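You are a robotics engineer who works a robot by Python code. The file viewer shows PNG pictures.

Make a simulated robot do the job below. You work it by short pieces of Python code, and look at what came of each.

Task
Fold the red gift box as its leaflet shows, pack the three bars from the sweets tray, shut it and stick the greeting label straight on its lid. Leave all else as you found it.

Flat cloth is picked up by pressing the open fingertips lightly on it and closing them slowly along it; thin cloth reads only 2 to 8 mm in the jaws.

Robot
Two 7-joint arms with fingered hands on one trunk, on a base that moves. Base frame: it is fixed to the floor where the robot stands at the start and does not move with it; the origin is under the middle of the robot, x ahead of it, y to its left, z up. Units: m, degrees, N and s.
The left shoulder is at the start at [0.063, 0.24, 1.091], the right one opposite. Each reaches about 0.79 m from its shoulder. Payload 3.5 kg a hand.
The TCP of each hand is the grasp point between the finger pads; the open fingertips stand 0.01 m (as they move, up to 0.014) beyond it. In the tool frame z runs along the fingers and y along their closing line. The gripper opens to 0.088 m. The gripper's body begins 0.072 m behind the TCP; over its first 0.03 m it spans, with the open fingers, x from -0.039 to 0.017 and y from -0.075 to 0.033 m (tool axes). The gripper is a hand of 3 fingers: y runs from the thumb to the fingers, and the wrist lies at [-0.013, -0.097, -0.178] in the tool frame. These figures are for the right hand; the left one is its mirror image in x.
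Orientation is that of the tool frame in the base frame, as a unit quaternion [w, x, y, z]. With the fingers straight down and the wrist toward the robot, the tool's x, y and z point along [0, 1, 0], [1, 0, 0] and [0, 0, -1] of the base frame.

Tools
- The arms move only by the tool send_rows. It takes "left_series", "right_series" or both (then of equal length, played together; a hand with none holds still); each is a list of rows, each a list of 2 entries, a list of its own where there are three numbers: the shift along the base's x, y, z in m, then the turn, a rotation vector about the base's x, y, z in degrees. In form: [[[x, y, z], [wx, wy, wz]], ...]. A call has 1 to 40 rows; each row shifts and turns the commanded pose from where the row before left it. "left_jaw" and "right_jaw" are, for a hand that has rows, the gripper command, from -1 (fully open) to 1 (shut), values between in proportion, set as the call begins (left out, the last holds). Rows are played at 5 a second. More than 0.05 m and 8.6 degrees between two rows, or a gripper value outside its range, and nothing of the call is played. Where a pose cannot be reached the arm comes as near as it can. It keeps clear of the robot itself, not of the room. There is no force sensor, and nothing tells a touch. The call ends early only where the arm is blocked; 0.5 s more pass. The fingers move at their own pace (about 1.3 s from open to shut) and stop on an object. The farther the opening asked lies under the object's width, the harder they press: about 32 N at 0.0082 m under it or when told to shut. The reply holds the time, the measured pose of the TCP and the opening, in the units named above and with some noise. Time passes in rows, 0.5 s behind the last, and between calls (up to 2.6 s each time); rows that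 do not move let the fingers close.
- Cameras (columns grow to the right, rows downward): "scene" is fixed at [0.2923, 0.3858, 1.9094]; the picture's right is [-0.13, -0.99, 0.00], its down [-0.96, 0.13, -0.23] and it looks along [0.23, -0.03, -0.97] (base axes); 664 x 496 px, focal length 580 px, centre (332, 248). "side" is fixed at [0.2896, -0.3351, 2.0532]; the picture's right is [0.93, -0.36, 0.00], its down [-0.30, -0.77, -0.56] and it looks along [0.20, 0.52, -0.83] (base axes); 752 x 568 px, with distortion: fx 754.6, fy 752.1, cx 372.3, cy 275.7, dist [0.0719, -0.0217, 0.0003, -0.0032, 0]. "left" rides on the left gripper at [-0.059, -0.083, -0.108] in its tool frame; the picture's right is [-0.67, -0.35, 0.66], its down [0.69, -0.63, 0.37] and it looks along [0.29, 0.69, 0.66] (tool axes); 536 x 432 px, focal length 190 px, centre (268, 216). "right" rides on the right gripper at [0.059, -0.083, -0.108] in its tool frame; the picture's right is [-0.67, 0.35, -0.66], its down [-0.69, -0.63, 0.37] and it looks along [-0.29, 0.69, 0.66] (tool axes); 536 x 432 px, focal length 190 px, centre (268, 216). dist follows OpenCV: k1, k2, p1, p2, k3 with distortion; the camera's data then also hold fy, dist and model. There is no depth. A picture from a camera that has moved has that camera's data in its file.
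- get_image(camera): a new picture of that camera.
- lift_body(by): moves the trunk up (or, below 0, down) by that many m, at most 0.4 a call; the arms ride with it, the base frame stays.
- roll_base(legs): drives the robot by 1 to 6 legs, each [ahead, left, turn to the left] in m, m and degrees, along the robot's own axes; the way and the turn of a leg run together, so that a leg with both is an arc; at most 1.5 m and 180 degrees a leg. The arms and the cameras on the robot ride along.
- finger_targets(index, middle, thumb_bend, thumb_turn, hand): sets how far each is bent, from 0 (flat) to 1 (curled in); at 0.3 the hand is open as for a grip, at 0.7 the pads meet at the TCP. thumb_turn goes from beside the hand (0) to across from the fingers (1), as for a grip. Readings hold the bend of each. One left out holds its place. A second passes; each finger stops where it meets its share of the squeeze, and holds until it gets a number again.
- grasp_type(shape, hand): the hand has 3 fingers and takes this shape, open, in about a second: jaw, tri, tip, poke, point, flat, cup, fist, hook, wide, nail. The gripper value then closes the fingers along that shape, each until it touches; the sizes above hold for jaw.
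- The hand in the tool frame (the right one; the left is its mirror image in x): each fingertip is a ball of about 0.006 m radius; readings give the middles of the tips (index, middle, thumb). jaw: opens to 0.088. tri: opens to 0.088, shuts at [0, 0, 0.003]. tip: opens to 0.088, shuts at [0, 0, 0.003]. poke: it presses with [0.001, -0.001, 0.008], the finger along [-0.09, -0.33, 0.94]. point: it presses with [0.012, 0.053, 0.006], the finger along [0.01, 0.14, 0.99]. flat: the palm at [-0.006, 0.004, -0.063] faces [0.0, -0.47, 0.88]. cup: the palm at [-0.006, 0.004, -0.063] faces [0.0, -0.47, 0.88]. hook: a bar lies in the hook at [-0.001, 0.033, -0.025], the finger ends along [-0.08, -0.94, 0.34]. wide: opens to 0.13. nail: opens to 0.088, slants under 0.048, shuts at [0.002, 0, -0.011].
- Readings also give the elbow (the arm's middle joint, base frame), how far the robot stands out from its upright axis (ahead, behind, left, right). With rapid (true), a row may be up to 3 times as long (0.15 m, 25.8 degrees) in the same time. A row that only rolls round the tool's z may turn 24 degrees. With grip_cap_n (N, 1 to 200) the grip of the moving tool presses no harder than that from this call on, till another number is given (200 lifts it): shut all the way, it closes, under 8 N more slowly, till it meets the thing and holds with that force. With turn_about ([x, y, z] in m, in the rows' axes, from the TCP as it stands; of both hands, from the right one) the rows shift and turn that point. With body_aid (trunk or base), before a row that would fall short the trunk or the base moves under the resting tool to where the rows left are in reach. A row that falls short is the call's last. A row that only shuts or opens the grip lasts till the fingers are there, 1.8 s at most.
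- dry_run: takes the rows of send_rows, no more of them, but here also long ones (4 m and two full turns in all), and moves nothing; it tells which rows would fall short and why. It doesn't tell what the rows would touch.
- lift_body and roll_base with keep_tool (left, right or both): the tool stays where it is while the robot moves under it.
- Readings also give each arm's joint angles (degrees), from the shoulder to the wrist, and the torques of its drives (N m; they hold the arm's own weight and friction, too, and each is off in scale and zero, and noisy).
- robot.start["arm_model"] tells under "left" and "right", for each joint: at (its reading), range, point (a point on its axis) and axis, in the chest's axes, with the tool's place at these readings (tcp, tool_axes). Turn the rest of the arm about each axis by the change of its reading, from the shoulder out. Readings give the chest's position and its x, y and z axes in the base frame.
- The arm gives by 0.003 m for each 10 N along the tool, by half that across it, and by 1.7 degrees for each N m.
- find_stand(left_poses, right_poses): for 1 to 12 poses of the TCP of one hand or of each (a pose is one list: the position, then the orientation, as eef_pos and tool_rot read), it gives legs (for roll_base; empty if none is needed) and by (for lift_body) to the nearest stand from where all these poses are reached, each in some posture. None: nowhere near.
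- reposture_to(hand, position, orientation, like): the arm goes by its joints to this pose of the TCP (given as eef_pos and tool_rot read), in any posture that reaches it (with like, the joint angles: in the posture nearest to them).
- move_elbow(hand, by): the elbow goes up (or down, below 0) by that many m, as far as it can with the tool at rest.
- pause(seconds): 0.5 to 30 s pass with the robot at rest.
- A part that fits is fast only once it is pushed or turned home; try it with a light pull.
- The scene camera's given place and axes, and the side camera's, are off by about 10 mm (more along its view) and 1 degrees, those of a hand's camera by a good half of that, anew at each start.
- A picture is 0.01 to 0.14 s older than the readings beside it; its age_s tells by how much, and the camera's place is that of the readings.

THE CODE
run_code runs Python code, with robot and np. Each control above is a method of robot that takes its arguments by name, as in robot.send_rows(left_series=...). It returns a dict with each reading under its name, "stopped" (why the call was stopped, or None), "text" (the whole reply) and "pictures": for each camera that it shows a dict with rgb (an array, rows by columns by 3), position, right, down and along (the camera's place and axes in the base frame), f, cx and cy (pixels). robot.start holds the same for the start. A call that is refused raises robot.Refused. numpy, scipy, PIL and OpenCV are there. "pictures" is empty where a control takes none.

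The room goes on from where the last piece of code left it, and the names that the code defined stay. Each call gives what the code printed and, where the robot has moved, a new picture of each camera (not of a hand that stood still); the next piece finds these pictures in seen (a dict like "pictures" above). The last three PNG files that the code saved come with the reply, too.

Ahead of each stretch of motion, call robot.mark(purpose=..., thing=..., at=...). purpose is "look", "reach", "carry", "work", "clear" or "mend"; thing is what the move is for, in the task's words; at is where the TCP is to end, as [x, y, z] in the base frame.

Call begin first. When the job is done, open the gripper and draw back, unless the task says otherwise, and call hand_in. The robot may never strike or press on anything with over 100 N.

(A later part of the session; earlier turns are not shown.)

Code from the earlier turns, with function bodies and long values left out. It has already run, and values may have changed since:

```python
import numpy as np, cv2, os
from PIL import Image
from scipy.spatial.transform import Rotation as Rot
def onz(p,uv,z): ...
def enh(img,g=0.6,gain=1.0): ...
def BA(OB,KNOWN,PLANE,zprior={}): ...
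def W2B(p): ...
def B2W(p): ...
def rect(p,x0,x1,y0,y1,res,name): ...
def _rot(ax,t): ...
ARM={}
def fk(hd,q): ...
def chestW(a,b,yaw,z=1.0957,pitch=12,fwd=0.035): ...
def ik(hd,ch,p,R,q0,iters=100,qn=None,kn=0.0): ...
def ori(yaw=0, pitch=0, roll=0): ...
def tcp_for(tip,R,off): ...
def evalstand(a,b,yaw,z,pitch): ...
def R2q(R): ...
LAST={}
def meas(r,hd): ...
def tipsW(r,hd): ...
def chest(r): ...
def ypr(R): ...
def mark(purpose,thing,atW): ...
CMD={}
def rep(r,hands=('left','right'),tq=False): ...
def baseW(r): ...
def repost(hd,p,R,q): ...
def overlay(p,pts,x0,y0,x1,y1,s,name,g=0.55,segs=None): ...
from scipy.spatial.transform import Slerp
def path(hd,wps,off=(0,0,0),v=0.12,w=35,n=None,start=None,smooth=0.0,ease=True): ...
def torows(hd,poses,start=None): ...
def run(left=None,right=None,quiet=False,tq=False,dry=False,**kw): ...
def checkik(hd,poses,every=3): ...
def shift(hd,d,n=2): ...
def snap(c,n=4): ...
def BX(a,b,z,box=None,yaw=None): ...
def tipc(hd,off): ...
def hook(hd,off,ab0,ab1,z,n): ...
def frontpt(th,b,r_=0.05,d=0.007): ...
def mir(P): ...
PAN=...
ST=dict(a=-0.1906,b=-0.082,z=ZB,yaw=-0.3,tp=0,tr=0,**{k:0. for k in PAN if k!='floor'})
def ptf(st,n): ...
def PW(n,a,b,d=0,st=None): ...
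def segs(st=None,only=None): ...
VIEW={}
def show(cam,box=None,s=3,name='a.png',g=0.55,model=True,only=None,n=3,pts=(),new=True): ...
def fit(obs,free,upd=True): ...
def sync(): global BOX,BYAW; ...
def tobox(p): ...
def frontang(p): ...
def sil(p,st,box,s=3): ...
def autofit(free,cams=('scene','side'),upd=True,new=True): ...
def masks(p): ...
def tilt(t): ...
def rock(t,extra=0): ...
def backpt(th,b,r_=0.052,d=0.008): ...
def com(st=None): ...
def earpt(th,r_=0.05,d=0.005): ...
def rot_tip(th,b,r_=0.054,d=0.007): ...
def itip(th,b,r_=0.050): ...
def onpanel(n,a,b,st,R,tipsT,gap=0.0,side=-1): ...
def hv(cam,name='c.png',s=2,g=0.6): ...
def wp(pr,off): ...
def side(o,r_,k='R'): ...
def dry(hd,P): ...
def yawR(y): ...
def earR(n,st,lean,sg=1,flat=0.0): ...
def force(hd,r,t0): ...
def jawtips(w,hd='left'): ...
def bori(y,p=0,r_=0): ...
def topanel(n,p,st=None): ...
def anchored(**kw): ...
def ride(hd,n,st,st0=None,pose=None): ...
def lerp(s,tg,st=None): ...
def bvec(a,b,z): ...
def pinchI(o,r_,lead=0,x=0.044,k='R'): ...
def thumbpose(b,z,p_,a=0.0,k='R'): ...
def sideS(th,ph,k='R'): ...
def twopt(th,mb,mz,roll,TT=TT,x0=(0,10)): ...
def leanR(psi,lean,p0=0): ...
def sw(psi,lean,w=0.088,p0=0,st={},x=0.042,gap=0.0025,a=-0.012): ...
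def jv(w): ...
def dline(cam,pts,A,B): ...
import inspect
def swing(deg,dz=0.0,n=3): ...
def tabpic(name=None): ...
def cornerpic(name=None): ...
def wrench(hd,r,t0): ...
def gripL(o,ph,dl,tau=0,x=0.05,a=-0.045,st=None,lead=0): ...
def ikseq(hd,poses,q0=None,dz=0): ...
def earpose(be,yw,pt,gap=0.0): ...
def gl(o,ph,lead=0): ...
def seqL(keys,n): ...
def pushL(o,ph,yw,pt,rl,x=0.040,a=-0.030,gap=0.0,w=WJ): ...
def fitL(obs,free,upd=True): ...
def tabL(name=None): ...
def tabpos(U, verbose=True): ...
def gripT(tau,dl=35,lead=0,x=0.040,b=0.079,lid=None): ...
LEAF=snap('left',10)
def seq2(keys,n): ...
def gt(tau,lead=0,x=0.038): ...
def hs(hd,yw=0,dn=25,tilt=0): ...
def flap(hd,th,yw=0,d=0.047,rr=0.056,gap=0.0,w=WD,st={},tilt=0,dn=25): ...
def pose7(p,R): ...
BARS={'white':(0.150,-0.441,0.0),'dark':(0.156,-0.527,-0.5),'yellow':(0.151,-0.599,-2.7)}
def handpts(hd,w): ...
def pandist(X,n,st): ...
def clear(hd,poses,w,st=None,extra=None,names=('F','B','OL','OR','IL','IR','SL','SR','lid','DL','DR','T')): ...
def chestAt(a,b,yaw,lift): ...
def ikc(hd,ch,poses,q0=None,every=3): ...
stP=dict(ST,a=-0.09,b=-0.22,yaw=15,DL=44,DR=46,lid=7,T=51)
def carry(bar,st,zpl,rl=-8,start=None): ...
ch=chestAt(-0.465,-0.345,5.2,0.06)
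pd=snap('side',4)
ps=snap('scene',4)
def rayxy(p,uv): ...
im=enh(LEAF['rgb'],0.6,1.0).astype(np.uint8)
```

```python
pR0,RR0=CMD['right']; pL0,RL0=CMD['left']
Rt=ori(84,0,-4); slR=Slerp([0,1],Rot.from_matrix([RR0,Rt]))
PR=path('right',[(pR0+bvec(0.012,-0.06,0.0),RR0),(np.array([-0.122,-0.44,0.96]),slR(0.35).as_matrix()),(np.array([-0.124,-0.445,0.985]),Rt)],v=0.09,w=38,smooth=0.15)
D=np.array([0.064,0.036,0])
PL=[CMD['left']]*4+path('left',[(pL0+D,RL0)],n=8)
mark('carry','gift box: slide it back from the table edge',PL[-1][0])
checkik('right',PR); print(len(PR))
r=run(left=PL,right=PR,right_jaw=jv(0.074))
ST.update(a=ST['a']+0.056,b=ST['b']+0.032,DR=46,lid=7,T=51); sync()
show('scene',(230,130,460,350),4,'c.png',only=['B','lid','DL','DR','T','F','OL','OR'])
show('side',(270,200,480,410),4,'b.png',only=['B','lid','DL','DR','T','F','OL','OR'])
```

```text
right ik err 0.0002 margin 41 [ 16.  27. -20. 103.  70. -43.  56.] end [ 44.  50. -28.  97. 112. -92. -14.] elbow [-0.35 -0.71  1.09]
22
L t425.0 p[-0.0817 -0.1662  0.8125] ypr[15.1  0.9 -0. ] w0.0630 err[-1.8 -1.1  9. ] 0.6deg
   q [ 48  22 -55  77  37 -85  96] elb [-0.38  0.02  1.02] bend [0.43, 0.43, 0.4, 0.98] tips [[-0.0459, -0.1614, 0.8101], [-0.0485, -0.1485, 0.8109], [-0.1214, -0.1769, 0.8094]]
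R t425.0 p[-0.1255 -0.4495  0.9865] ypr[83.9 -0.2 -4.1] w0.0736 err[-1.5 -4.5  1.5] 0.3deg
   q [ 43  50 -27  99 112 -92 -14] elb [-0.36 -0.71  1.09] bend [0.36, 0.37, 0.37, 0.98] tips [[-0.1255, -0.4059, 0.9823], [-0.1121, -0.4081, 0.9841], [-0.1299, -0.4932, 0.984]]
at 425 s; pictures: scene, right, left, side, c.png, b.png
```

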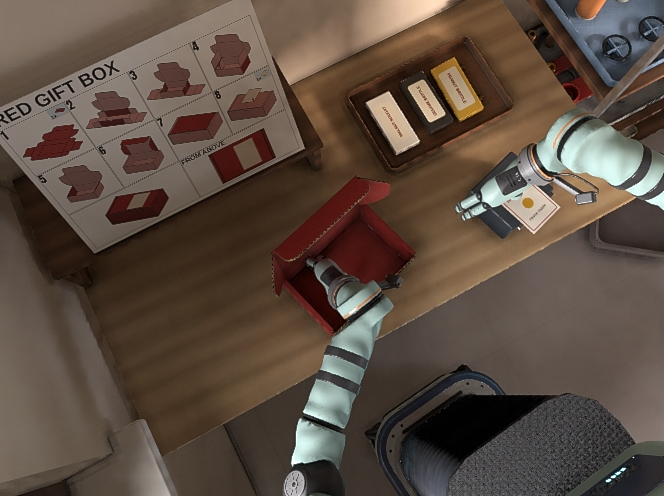

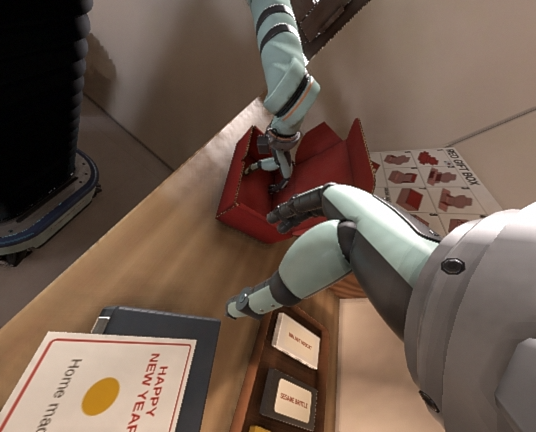

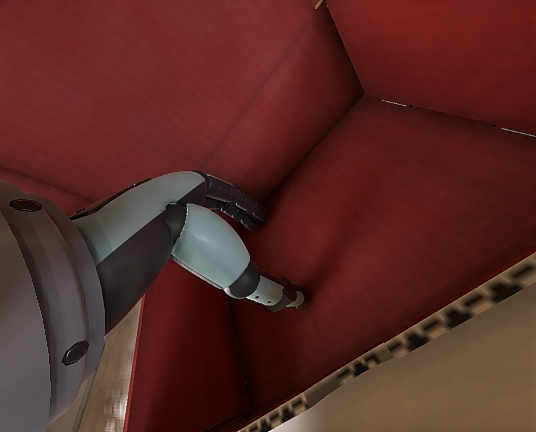

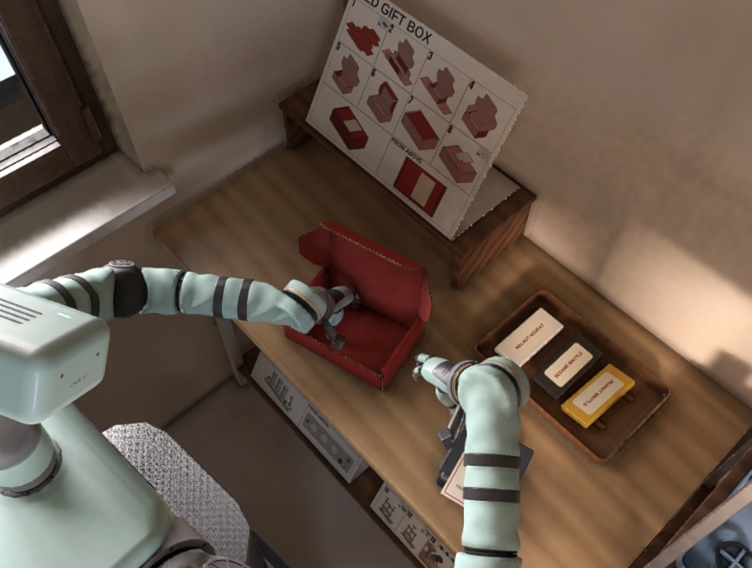

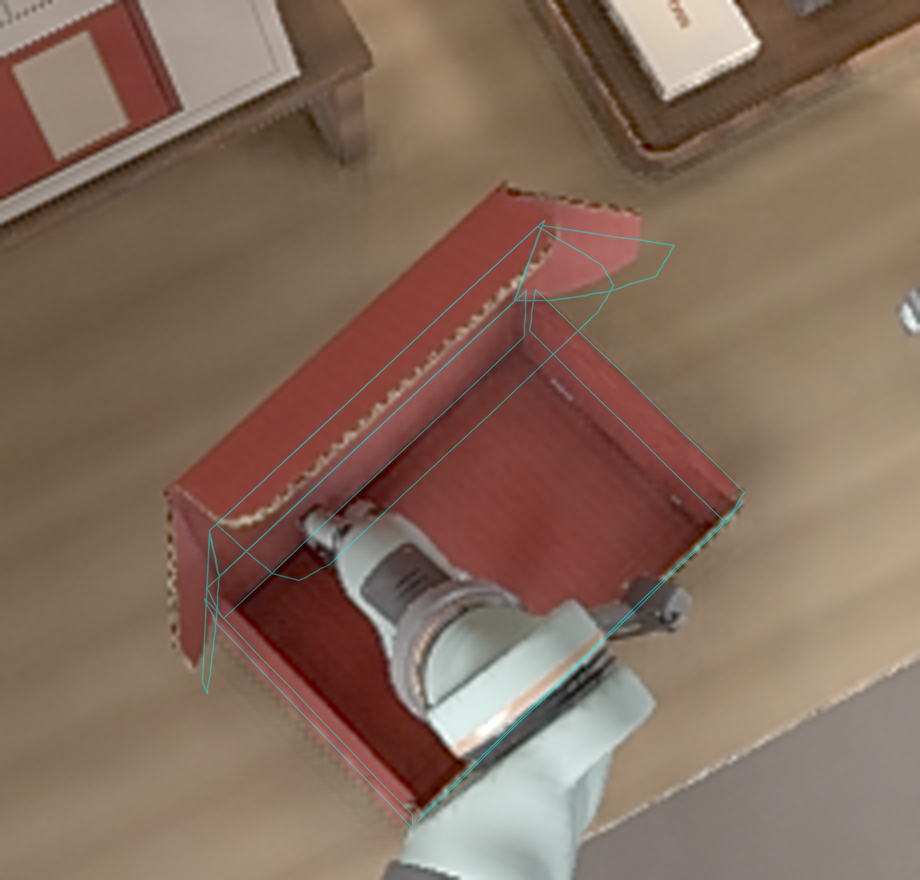

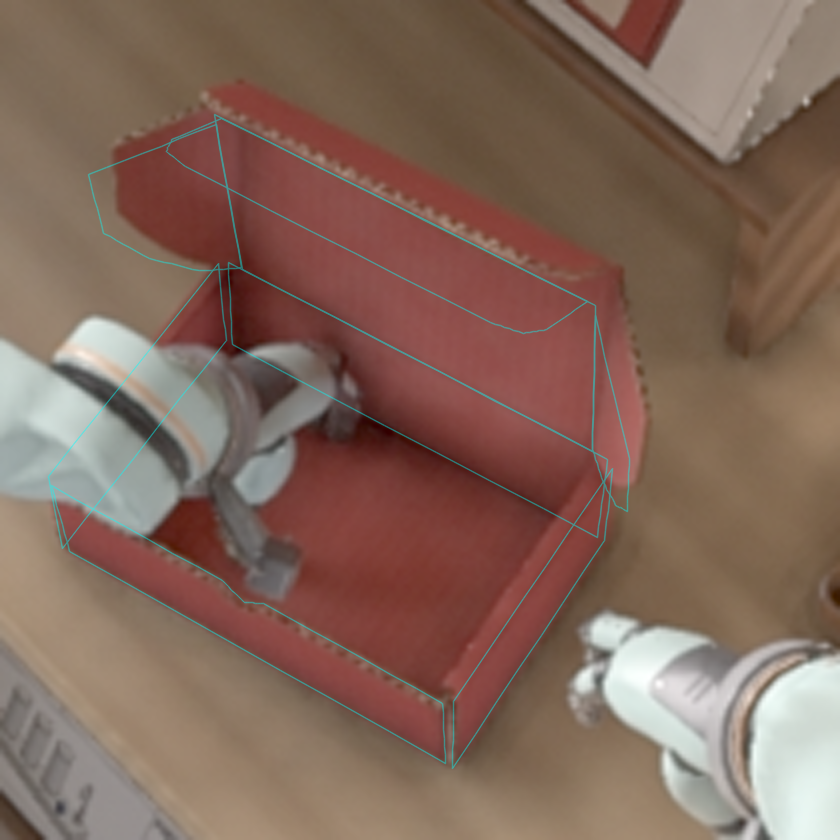

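```python
LAB0=snap('right',8)
obs=[('scene',(503,185),'lid',0.2735,-0.097),('scene',(167,490),'lid',0.2735,0.097),('scene',(640,213),'DR',0.246,-0.157),('scene',(175,650),'DL',0.246,0.157),('scene',(415,820),'F',-0.137,0.105),('scene',(738,503),'F',-0.137,-0.105),('scene',(520,345),'floor',0.0695,-0.101),
('side',(622,267),'lid',0.2735,-0.097),('side',(243,83),'lid',0.2735,0.097),('side',(113,148),'DL',0.246,0.157),('side',(648,410),'DR',0.246,-0.157),('side',(447,702),'F',-0.137,-0.105),('side',(452,768),'floor',-0.07,-0.109),('side',(570,280),'T',0.335,-0.075),('scene',(240,527),'T',0.335,0.075)]
fitL(obs,['a','b','yaw','lid','DL','DR','T'])
WC=0.03
wait=flap('left',ST['DL'],14,d=0.038,rr=0.088,gap=0.0,w=WC); wait=(wait[0]+bvec(-0.012,0.055,0),wait[1])
pL0,RL0=CMD['left']; slL=Slerp([0,1],Rot.from_matrix([RL0,wait[1]]))
PL=path('left',[(pL0+bvec(-0.006,0,0.03),RL0),(BX(-0.025,0.04,0.905),slL(0.1).as_matrix()),(BX(-0.03,0.16,0.945),slL(0.8).as_matrix()),wait],v=0.12,w=38,smooth=0.15)
clear('left',PL[2:],0.05); checkik('left',PL); print(tobox(wait[0]),len(PL))
ikc('left',chestAt(-0.47,-0.34,5.2,0.06),[wait])
```

```text
{'a': -0.0854, 'b': -0.2042, 'yaw': 15.5115, 'lid': -3.8116, 'DL': 48.7503, 'DR': 48.0085, 'T': 53.2899} [ -0.7  -1.1  -0.3  -0.3   0.2  -0.2   1.1  -0.9   1.7  -1.4   0.8  -0.1
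  -0.8  -0.6   0.2  -1.    0.1  -1.9   0.   -1.7  -0.1   0.6  -1.5  -0.
  -0.3  -0.3 -10.5  -5.4   8.2  -5.2]
left {'F': '23@2/10', 'B': '21@0/7', 'IL': '38@5/5', 'SL': '38@6/5', 'lid': '21@0/7', 'DL': '18@7/7'}
left ik err 0.0000 margin 28 [ 18.  50. -28. 116.  40. -52. 102.] end [ 18.  54. -26. 103.  47. -23.  95.] elbow [-0.54  0.18  1.04]
[0.02728114 0.18104716 0.96392287] 17
   0 [-26  74   8 135  33 -14 114] e0.0000 m 9 elb [-0.53  0.18  1.09] wr [-0.27  0.07  1.03]
at 425 s; pictures: none, as the robot has not moved
```

```python
mark('clear','gift box: left hand out of the way',wait[0])
r=run(left=PL,left_jaw=jv(0.05))
mark('reach','bars in the sweets tray',[0.03,-0.48,0.925])
r=robot.roll_base(legs=[[0.145,-0.05,0]],keep_tool='left'); print(r['stopped'],r['robot x, y, heading'],B2W([*r['robot x, y, heading'][:2],0]),r['time_s'])
for hd in ('left','right'): CMD[hd]=meas(r,hd)
rep(r)
```

```text
L t429.4 p[-0.1078 -0.0213  0.9626] ypr[ 30.   -0.5 -64.6] w0.0486 err[-0.3  1.1 -1.3] 0.4deg
   q [ 17  53 -24 105  47 -26  94] elb [-0.54  0.18  1.04] bend [0.48, 0.47, 0.48, 1.0] tips [[-0.0779, -0.0112, 0.966], [-0.0819, -0.0048, 0.9528], [-0.1342, -0.0378, 0.9618]]
None [0.1853, 0.067, 26.4] [-0.48370007 -0.33582418  0.        ] 432.9
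L t432.9 p[-0.1123 -0.0221  0.9642] ypr[ 29.6  -0.1 -64.6] w0.0486 err[0. 0. 0.] 0.0deg
   q [-18  63  -6 126  43 -15  93] elb [-0.55  0.17  1.08] bend [0.48, 0.47, 0.48, 1.0] tips [[-0.0824, -0.0121, 0.9676], [-0.0864, -0.0056, 0.9544], [-0.1387, -0.0386, 0.9634]]
R t432.9 p[ 0.0197 -0.4833  0.9854] ypr[84.1 -0.1 -3.9] w0.0736 err[0. 0. 0.] 0.0deg
   q [ 43  50 -27  99 112 -92 -14] elb [-0.21 -0.75  1.09] bend [0.36, 0.37, 0.37, 0.98] tips [[0.0195, -0.4398, 0.9813], [0.0329, -0.4419, 0.9831], [0.0155, -0.527, 0.9828]]
at 433 s; pictures: scene, right, left, side
```

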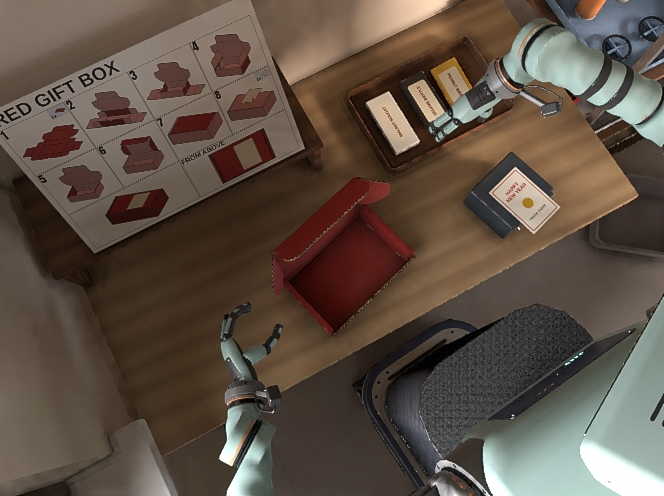

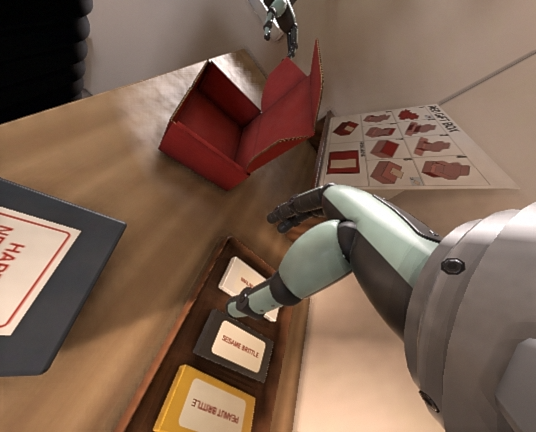

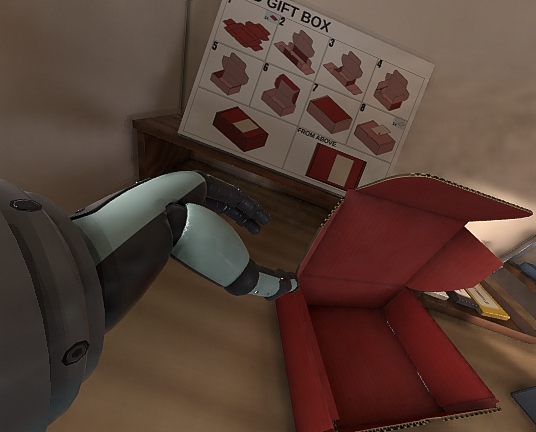

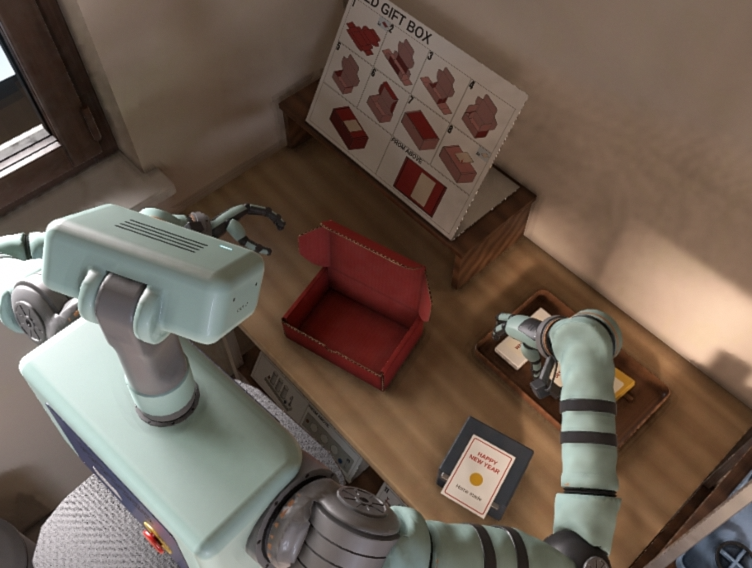

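```python
print(ST); print(PAN); print(BARS)
p=hv('scene','a.png',2); p=hv('side','b.png',2); p=hv('right','c.png',2)
```

```text
{'a': -0.08536646338334936, 'b': -0.20415995570998594, 'z': 0.802, 'yaw': 15.511545041306736, 'tp': 0, 'tr': 0, 'F': 87.06825979769474, 'B': 87.5, 'FL': 87.5536459918667, 'FR': 88, 'BL': 84, 'BR': 88, 'lid': -3.8116346038328284, 'DL': 48.750327737456814, 'DR': 48.00849847766746, 'T': 53.28988250200665, 'OL': 90, 'SL': 90, 'IL': 90, 'OR': 90, 'SR': 88, 'IR': 92}
{'floor': (None, None, None, [(-0.0695, -0.109), (-0.0695, 0.109), (0.0695, 0.109), (0.0695, -0.109)]), 'F': ('floor', (-0.0695, 0), (0, 1, 0), [(-0.0695, -0.105), (-0.137, -0.105), (-0.137, -0.011), (-0.126, 0), (-0.137, 0.011), (-0.137, 0.105), (-0.0695, 0.105)]), 'B': ('floor', (0.0695, 0), (0, -1, 0), [(0.0695, -0.105), (0.1385, -0.105), (0.1385, 0.105), (0.0695, 0.105)]), 'FL': ('F', (0, 0.105), (1, 0, 0), [(-0.073, 0.105), (-0.075, 0.17), (-0.119, 0.17), (-0.132, 0.145), (-0.134, 0.105)]), 'FR': ('F', (0, -0.105), (-1, 0, 0), [(-0.073, -0.105), (-0.075, -0.17), (-0.119, -0.17), (-0.132, -0.145), (-0.134, -0.105)]), 'BL': ('B', (0, 0.105), (1, 0, 0), [(0.073, 0.105), (0.075, 0.17), (0.119, 0.17), (0.132, 0.145), (0.134, 0.105)]), 'BR': ('B', (0, -0.105), (-1, 0, 0), [(0.073, -0.105), (0.075, -0.17), (0.119, -0.17), (0.132, -0.145), (0.134, -0.105)]), 'lid': ('B', (0.1385, 0), (0, -1, 0), [(0.1385, -0.097), (0.2735, -0.097), (0.2735, 0.097), (0.1385, 0.097)]), 'DL': ('lid', (0, 0.097), (1, 0, 0), [(0.14, 0.097), (0.145, 0.117), (0.165, 0.139), (0.195, 0.157), (0.246, 0.157), (0.265, 0.097)]), 'DR': ('lid', (0, -0.097), (-1, 0, 0), [(0.14, -0.097), (0.145, -0.117), (0.165, -0.139), (0.195, -0.157), (0.246, -0.157), (0.265, -0.097)]), 'T': ('lid', (0.2735, 0), (0, -1, 0), [(0.2735, -0.093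), (0.317, -0.093), (0.33, -0.088), (0.335, -0.075), (0.335, 0.075), (0.33, 0.088), (0.317, 0.093), (0.2735, 0.093)]), 'OL': ('floor', (0, 0.109), (1, 0, 0), [(-0.07, 0.109), (-0.07, 0.177), (0.07, 0.177), (0.07, 0.109)]), 'SL': ('OL', (0, 0.177), (1, 0, 0), [(-0.066, 0.177), (-0.066, 0.183), (0.066, 0.183), (0.066, 0.177)]), 'IL': ('SL', (0, 0.183), (1, 0, 0), [(-0.066, 0.183), (-0.0633, 0.2495), (0.0633, 0.2495), (0.066, 0.183)]), 'OR': ('floor', (0, -0.109), (-1, 0, 0), [(-0.07, -0.109), (-0.07, -0.177), (0.07, -0.177), (0.07, -0.109)]), 'SR': ('OR', (0, -0.177), (-1, 0, 0), [(-0.066, -0.177), (-0.066, -0.183), (0.066, -0.183), (0.066, -0.177)]), 'IR': ('SR', (0, -0.183), (-1, 0, 0), [(-0.066, -0.183), (-0.0633, -0.2495), (0.0633, -0.2495), (0.066, -0.183)])}
{'white': (0.15, -0.441, 0.0), 'dark': (0.156, -0.527, -0.5), 'yellow': (0.151, -0.599, -2.7)}
at 433 s; pictures: a.png, b.png, c.png
```

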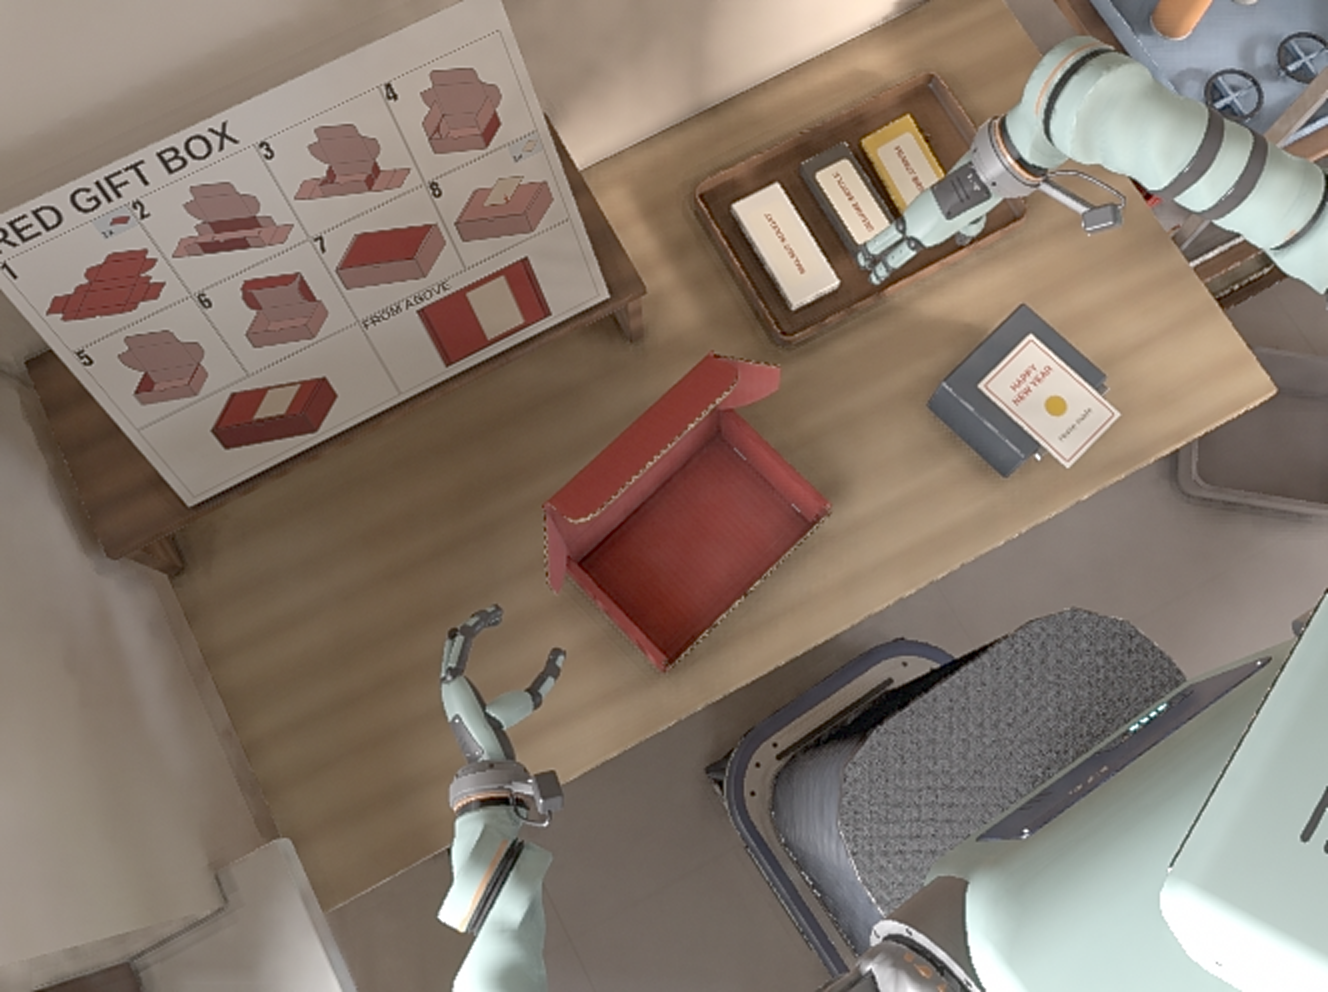

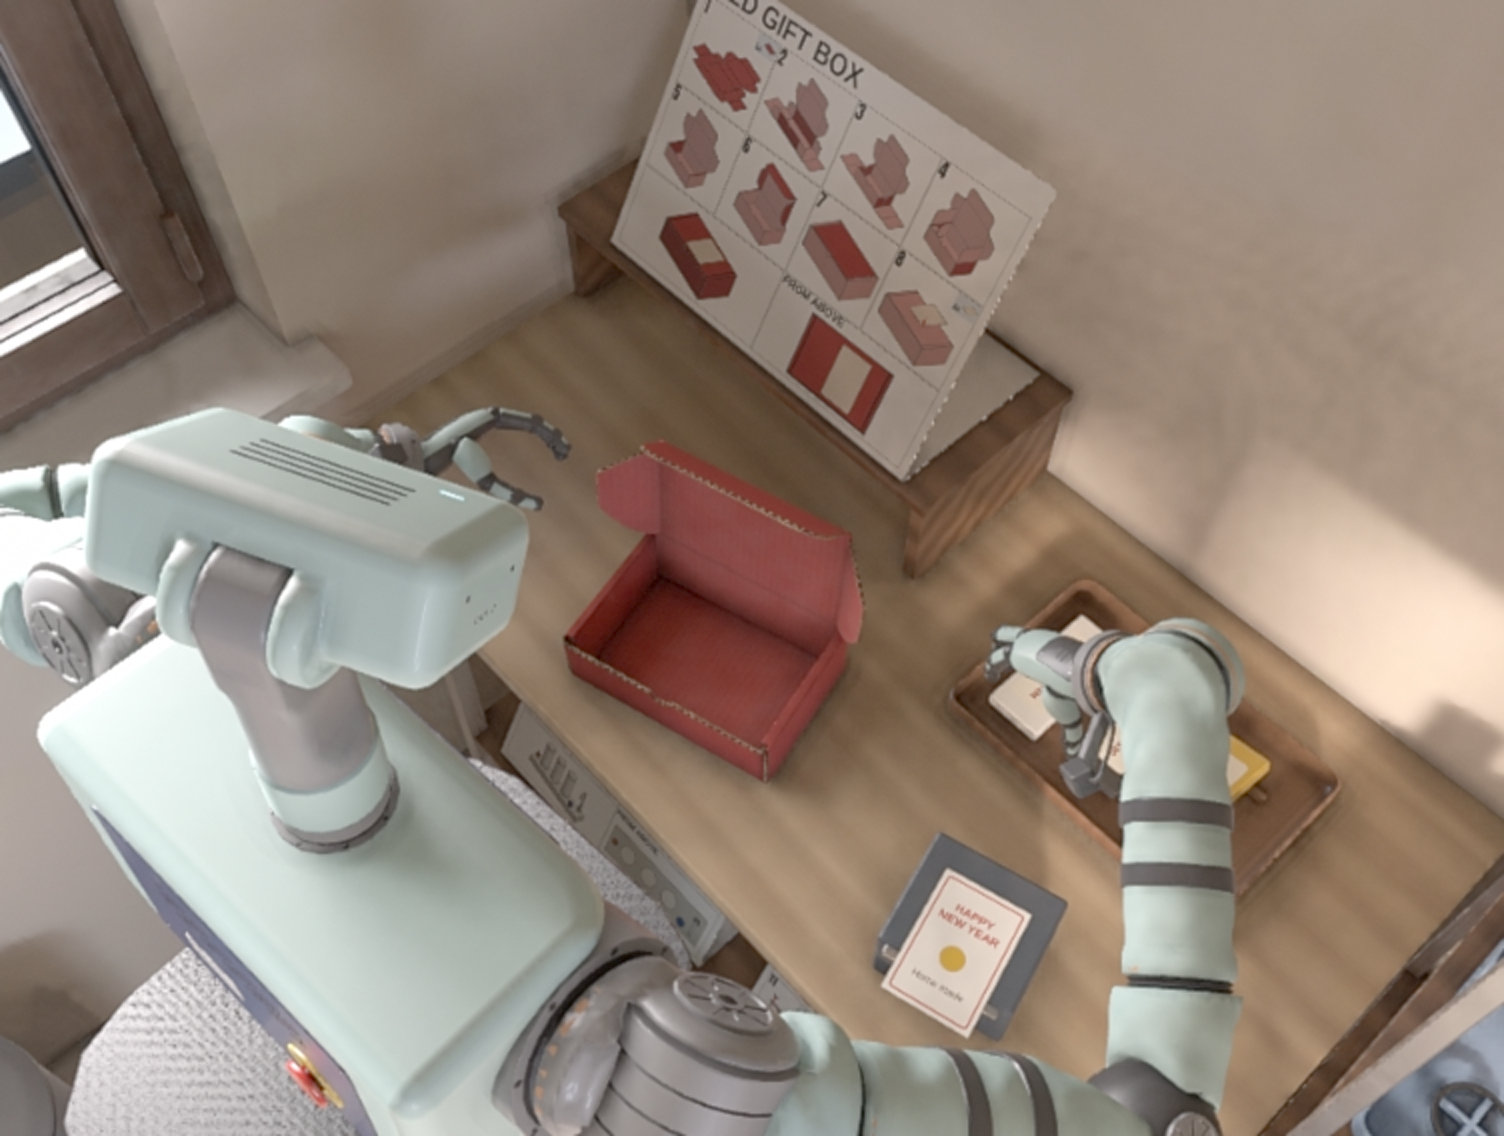

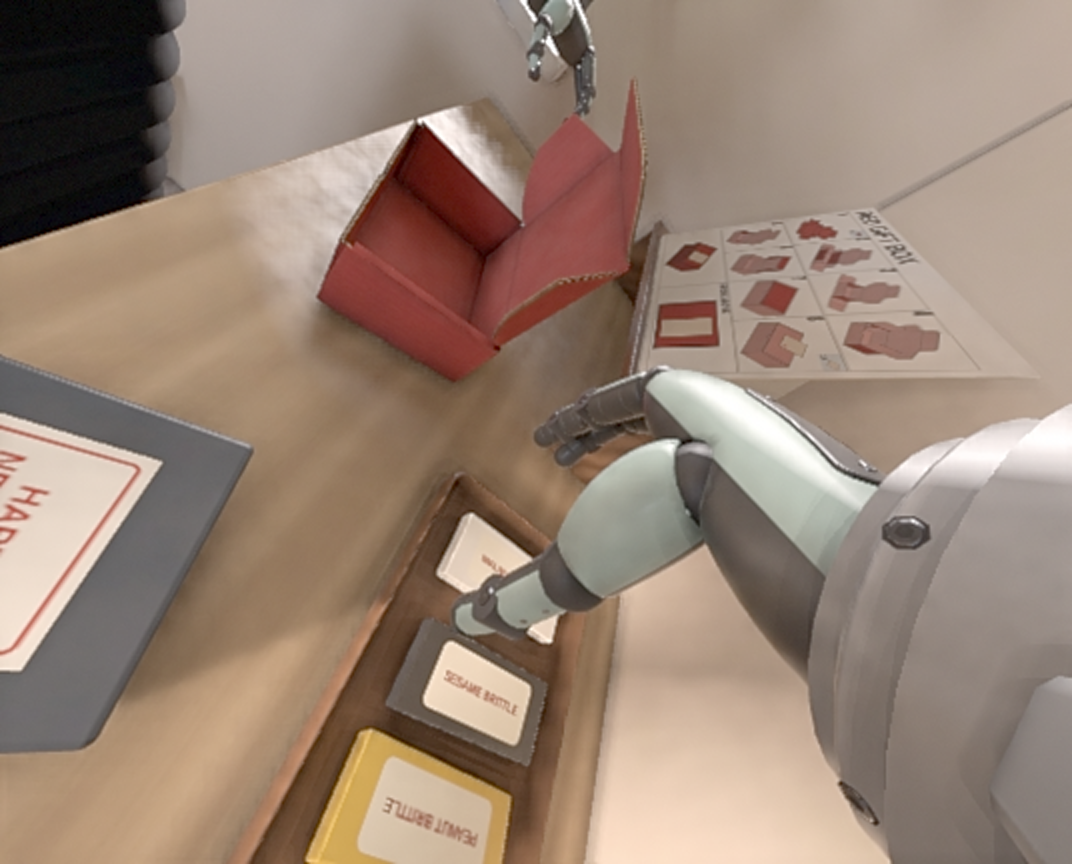

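```python
def barc(bar,z=0.823,L=0.130,Wd=0.0565):
    a,b,y=bar; R=yawR(y); return [np.array([a,b,z])+R@[sa*L/2,sb*Wd/2,0] for sa,sb in ((-1,-1),(-1,1),(1,1),(1,-1))]
pts=[x for k in BARS for x in barc(BARS[k])]
show('right',(130,220,330,432),5,'a.png',pts=pts,model=False)
show('right',(140,20,350,210),5,'b.png',new=False)
show('scene',(330,20,530,180),5,'c.png',pts=pts,model=False)
```

```text
at 433 s; pictures: a.png, b.png, c.png
```

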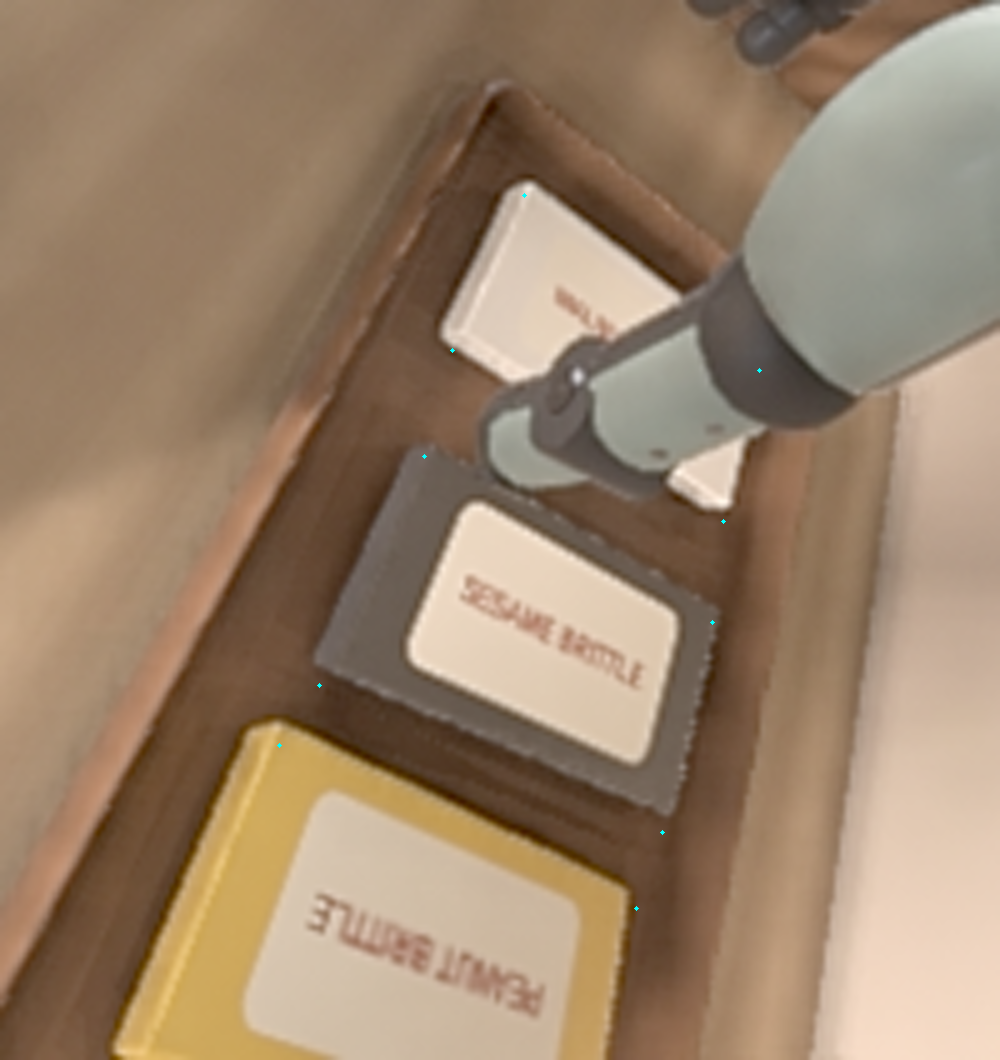

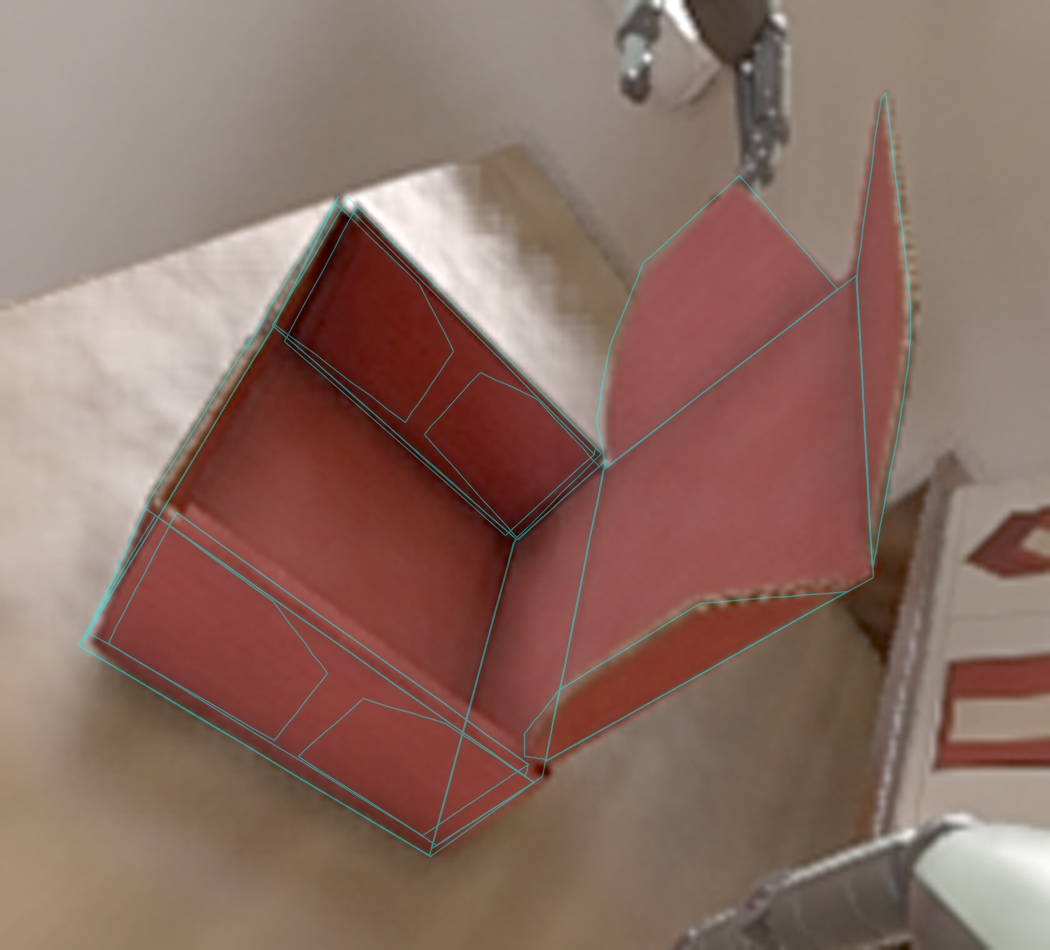

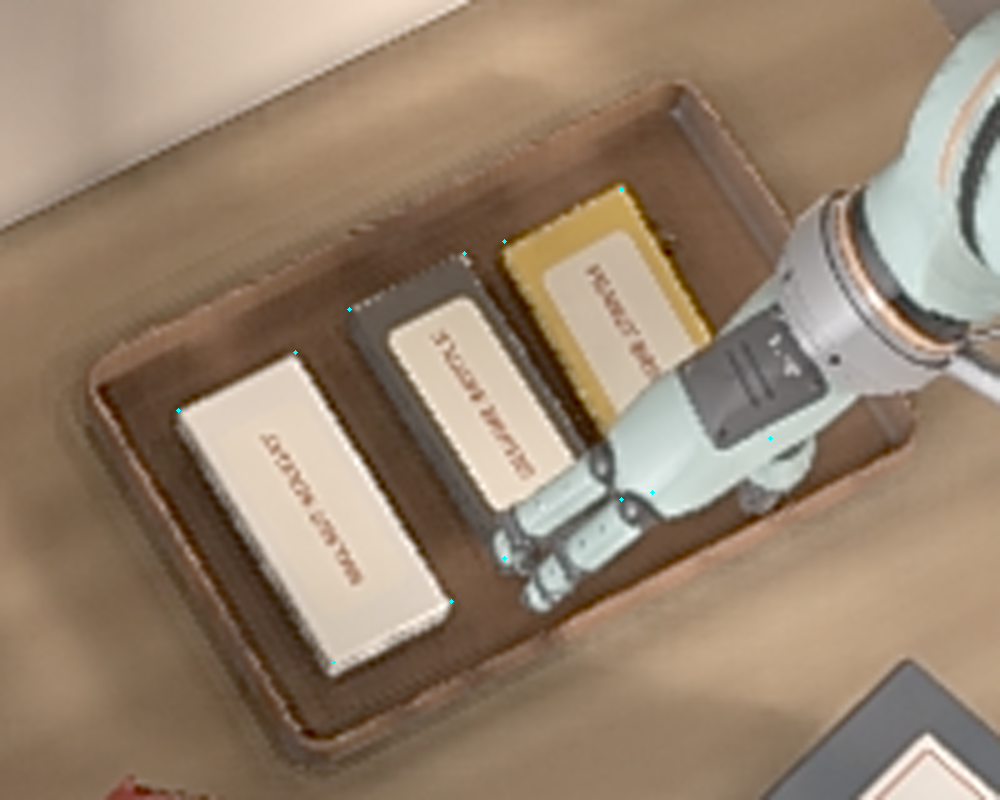

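```python
show('right',(130,220,330,432),5,None,pts=pts,model=False,new=False)
p,c=VIEW['right']
for nm,uv in [('white nearL',(530,182)),('white nearR',(456,338)),('white farR',(729,512)),('dark nearL',(432,445)),('dark nearR',(326,668)),('dark farR',(670,815)),('dark farL',(720,606)),('yel nearL',(284,720)),('yel farL',(631,890)),('yel nearR',(125,1050))]:
    print(nm,np.round(B2W(onz(p,c(*uv),0.823)),4))
print({k:np.round(barc(BARS[k]),4)[:,:2].tolist() for k in BARS})
r=LAST['r']; rep(r)
print(chest(r))
```

```text
white nearL [ 0.0851 -0.4074  0.823 ]
white nearR [ 0.0846 -0.4654  0.823 ]
white farR [ 0.2171 -0.4654  0.823 ]
dark nearL [ 0.0923 -0.4947  0.823 ]
dark nearR [ 0.0906 -0.551   0.823 ]
dark farR [ 0.2223 -0.5514  0.823 ]
dark farL [ 0.2233 -0.4938  0.823 ]
yel nearL [ 0.0859 -0.5632  0.823 ]
yel farL [ 0.2136 -0.5706  0.823 ]
yel nearR [ 0.0845 -0.6194  0.823 ]
{'white': [[0.085, -0.4692], [0.085, -0.4128], [0.215, -0.4128], [0.215, -0.4692]], 'dark': [[0.0908, -0.5547], [0.0912, -0.4982], [0.2212, -0.4993], [0.2208, -0.5558]], 'yellow': [[0.0847, -0.6242], [0.0874, -0.5677], [0.2173, -0.5738], [0.2146, -0.6303]]}
L t432.9 p[-0.1123 -0.0221  0.9642] ypr[ 29.6  -0.1 -64.6] w0.0486 err[0. 0. 0.] 0.0deg
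   q [-18  63  -6 126  43 -15  93] elb [-0.55  0.17  1.08] bend [0.48, 0.47, 0.48, 1.0] tips [[-0.0824, -0.0121, 0.9676], [-0.0864, -0.0056, 0.9544], [-0.1387, -0.0386, 0.9634]]
R t432.9 p[ 0.0197 -0.4833  0.9854] ypr[84.1 -0.1 -3.9] w0.0736 err[0. 0. 0.] 0.0deg
   q [ 43  50 -27  99 112 -92 -14] elb [-0.21 -0.75  1.09] bend [0.36, 0.37, 0.37, 0.98] tips [[0.0195, -0.4398, 0.9813], [0.0329, -0.4419, 0.9831], [0.0155, -0.527, 0.9828]]
(array([-0.48580998, -0.33822383,  1.2197    ]), array([[ 9.93460563e-01, -8.95804513e-02,  7.09501014e-02],
       [ 8.93860728e-02,  9.96002652e-01,  5.96012680e-03],
       [-7.12000000e-02,  4.00000000e-04,  9.97500000e-01]]))
at 433 s; pictures: none, as the robot has not moved
```

```python
BARS={'white':(0.151,-0.437,0.0),'dark':(0.1565,-0.523,-0.3),'yellow':(0.150,-0.595,-2.7)}
chL=chestAt(-0.484,-0.336,5.2,0.06)
for k,z in (('white',0.812),('yellow',0.840)):
    pg,Rg,wp=carry(BARS[k],ST,z,rl=-8)
    for nm,ch,dz in (('low',chL,0.06),):
        print(k,nm)
        P0=path('right',[(pg+[0,0,0.04],Rg),(pg,Rg)],start=(CMD['right'][0]-[0,0,dz],CMD['right'][1]))
        q=ikc('right',ch,P0,every=5)
        P1=path('right',wp,start=(pg,Rg),v=0.18,w=38,smooth=0.3)
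        q=ikc('right',ch,P1,q0=q,every=3)
        bp=np.array([[sx*0.065,sy*0.028,sz] for sx in (-1,-0.5,0,0.5,1) for sy in (-1,0,1) for sz in (-0.006,0.008)])
        clear('right',P1,0.0565,extra=bp)
```

```text
white low
   0 [ 46  51 -26 100 112 -92 -14] e0.0000 m 44 elb [-0.2  -0.75  1.02] wr [ 0.02 -0.58  1.1 ]
   5 [ 55  37 -28  73 106 -91 -32] e0.0000 m 57 elb [-0.15 -0.68  1.01] wr [ 0.1  -0.55  1.06]
   10 [ 60  27 -27  48 101 -85 -52] e0.0000 m 45 elb [-0.14 -0.62  1.01] wr [ 0.14 -0.53  0.99]
   0 [ 60  28 -27  52 102 -87 -49] e0.0000 m 49 elb [-0.14 -0.63  1.02] wr [ 0.14 -0.53  1.01]
   3 [ 54  38 -27  75 104 -90 -29] e0.0000 m 60 elb [-0.15 -0.68  1.01] wr [ 0.09 -0.55  1.06]
   6 [ 47  49 -27 102  99 -88  -4] e0.0000 m 42 elb [-0.19 -0.74  1.02] wr [ 0.01 -0.55  1.1 ]
   9 [ 42  53 -31 127  81 -91  38] e0.0001 m 17 elb [-0.21 -0.76  1.02] wr [-0.09 -0.52  1.11]
   12 [  52   41  -48  135   73 -119   87] e0.0001 m 9 elb [-0.17 -0.69  1.  ] wr [-0.16 -0.42  1.11]
   15 [  63   21  -61  122   81 -144  125] e0.0000 m 19 elb [-0.14 -0.58  1.  ] wr [-0.19 -0.31  1.1 ]
   18 [  65    8  -65  105   73 -140  128] e0.0000 m 23 elb [-0.15 -0.51  1.  ] wr [-0.19 -0.23  1.07]
   21 [  64    7  -72   97   60 -123  120] e0.0000 m 30 elb [-0.15 -0.5   0.99] wr [-0.19 -0.22  1.01]
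   22 [  64    7  -74   94   57 -119  119] e0.0000 m 30 elb [-0.16 -0.5   0.99] wr [-0.18 -0.22  0.99]
right {'F': '20@22/18', 'B': '22@22/2', 'OL': '34@22/18', 'OR': '37@18/22', 'IL': '30@22/18', 'IR': '30@18/24', 'SL': '30@22/18', 'SR': '30@18/20', 'lid': '27@21/7', 'DR': '26@13/7'}
yellow low
   0 [ 44  52 -25 100 113 -92 -14] e0.0000 m 44 elb [-0.2  -0.76  1.02] wr [ 0.02 -0.59  1.1 ]
   5 [ 48  48 -22  76 115 -95 -36] e0.0000 m 49 elb [-0.19 -0.73  1.02] wr [ 0.09 -0.65  1.06]
   10 [ 55  40 -20  45 112 -95 -60] e0.0000 m 43 elb [-0.15 -0.69  1.03] wr [ 0.13 -0.69  1.01]
   11 [ 55  39 -20  43 111 -94 -63] e0.0000 m 40 elb [-0.15 -0.69  1.02] wr [ 0.13 -0.69  0.99]
   0 [ 55  41 -20  47 112 -96 -59] e0.0000 m 45 elb [-0.16 -0.7   1.03] wr [ 0.13 -0.69  1.01]
   3 [ 47  50 -18  72 116 -96 -40] e0.0000 m 48 elb [-0.19 -0.75  1.03] wr [ 0.09 -0.69  1.07]
   6 [ 37  59 -16 100 111 -88 -18] e0.0000 m 44 elb [-0.24 -0.79  1.03] wr [ 0.01 -0.66  1.1 ]
   9 [ 36  60 -24 123  89 -84  21] e0.0001 m 21 elb [-0.24 -0.79  1.03] wr [-0.07 -0.57  1.11]
   12 [  47   48  -41  135   73 -106   70] e0.0001 m 8 elb [-0.19 -0.73  1.01] wr [-0.14 -0.47  1.11]
   15 [  60   27  -58  128   80 -139  118] e0.0001 m 15 elb [-0.14 -0.61  1.  ] wr [-0.19 -0.35  1.1 ]
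   18 [  66   12  -64  111   78 -143  129] e0.0000 m 20 elb [-0.14 -0.52  1.  ] wr [-0.19 -0.25  1.08]
   21 [  65    7  -69   99   65 -130  123] e0.0000 m 30 elb [-0.15 -0.5   1.  ] wr [-0.19 -0.22  1.04]
   22 [  65    7  -71   97   62 -125  121] e0.0000 m 30 elb [-0.15 -0.5   0.99] wr [-0.18 -0.22  1.02]
right {'F': '25@19/10', 'B': '23@22/2', 'OR': '37@19/20', 'IL': '35@21/45', 'IR': '31@19/20', 'SL': '39@20/45', 'SR': '31@19/20', 'lid': '24@22/7', 'DR': '26@14/7'}
at 433 s; pictures: none, as the robot has not moved
```

```python
pg,Rg,wp=carry(BARS['white'],ST,0.812,rl=-8)
mark('reach','white bar',pg)
r=robot.lift_body(by=-0.06,keep_tool='left'); rep(r)
for hd in ('left','right'): CMD[hd]=meas(r,hd)
print(chest(r))
P0=path('right',[(pg+[-0.03,-0.005,0.06],Rg),(pg+[0,0,0.032],Rg)],smooth=0.25)
for x in ikseq('right',P0+[(pg,Rg)])[::3]: print(x)
r=run(right=P0,tq=True)
pts=[x for k in BARS for x in barc(BARS[k])]
show('right',(100,100,400,400),3.5,'a.png',pts=pts,model=False)
show('scene',(330,20,530,180),5,'b.png',pts=pts+list(tipsW(r,'right')),model=False)
show('side',(440,260,700,480),4,'c.png',pts=pts+list(tipsW(r,'right')),model=False)
```

```text
L t434.6 p[-0.1126 -0.0221  0.9648] ypr[ 29.6  -0.1 -64.6] w0.0486 err[-0.3  0.   0.6] 0.0deg
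   q [-24  68   9 136  48 -21 100] elb [-0.54  0.18  1.06] bend [0.48, 0.47, 0.48, 1.0] tips [[-0.0827, -0.012, 0.9682], [-0.0867, -0.0056, 0.955], [-0.139, -0.0386, 0.964]]
R t434.6 p[ 0.0193 -0.4837  0.925 ] ypr[84.1 -0.2 -4. ] w0.0736 err[ -0.5  -0.4 -60.4] 0.2deg
   q [ 50  62 -38 104 115 -77 -16] elb [-0.2  -0.78  1.07] bend [0.36, 0.37, 0.37, 0.98] tips [[0.019, -0.4402, 0.9208], [0.0325, -0.4422, 0.9226], [0.015, -0.5274, 0.9225]]
(array([-0.46902217, -0.33475692,  1.1576    ]), array([[ 9.87449752e-01, -8.95804513e-02,  1.30068706e-01],
       [ 8.88202499e-02,  9.96002652e-01,  1.21091579e-02],
       [-1.30700000e-01, -4.00000000e-04,  9.91400000e-01]]))
(array([ 52,  60, -39, 101, 114, -78, -18]), np.float64(0.0), 43, array([-0.19, -0.77,  1.07]), array([ 0.02, -0.58,  1.1 ]))
(array([ 56,  50, -41,  86, 113, -80, -28]), np.float64(0.0), 50, array([-0.16, -0.73,  1.05]), array([ 0.07, -0.56,  1.08]))
(array([ 61,  40, -41,  66, 112, -80, -41]), np.float64(0.0), 51, array([-0.14, -0.68,  1.04]), array([ 0.12, -0.54,  1.05]))
(array([ 62,  32, -41,  49, 111, -78, -54]), np.float64(0.0), 47, array([-0.13, -0.63,  1.03]), array([ 0.14, -0.53,  1.  ]))
R t436.9 p[ 0.1505 -0.4365  0.8507] ypr[90.   0.3 -8. ] w0.0736 err[-0.5  0.5  1.7] 0.3deg
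   q [ 63  35 -41  56 112 -80 -47] elb [-0.13 -0.65  1.04] bend [0.36, 0.37, 0.37, 0.98] tips [[0.146, -0.3932, 0.8465], [0.1594, -0.3939, 0.8492], [0.151, -0.4804, 0.8478]]
   tq [10.06, 5.37, 3.69, 1.57, 0.04, 0.44, 0.08]
at 437 s; pictures: scene, right, side, a.png, b.png, c.png
```

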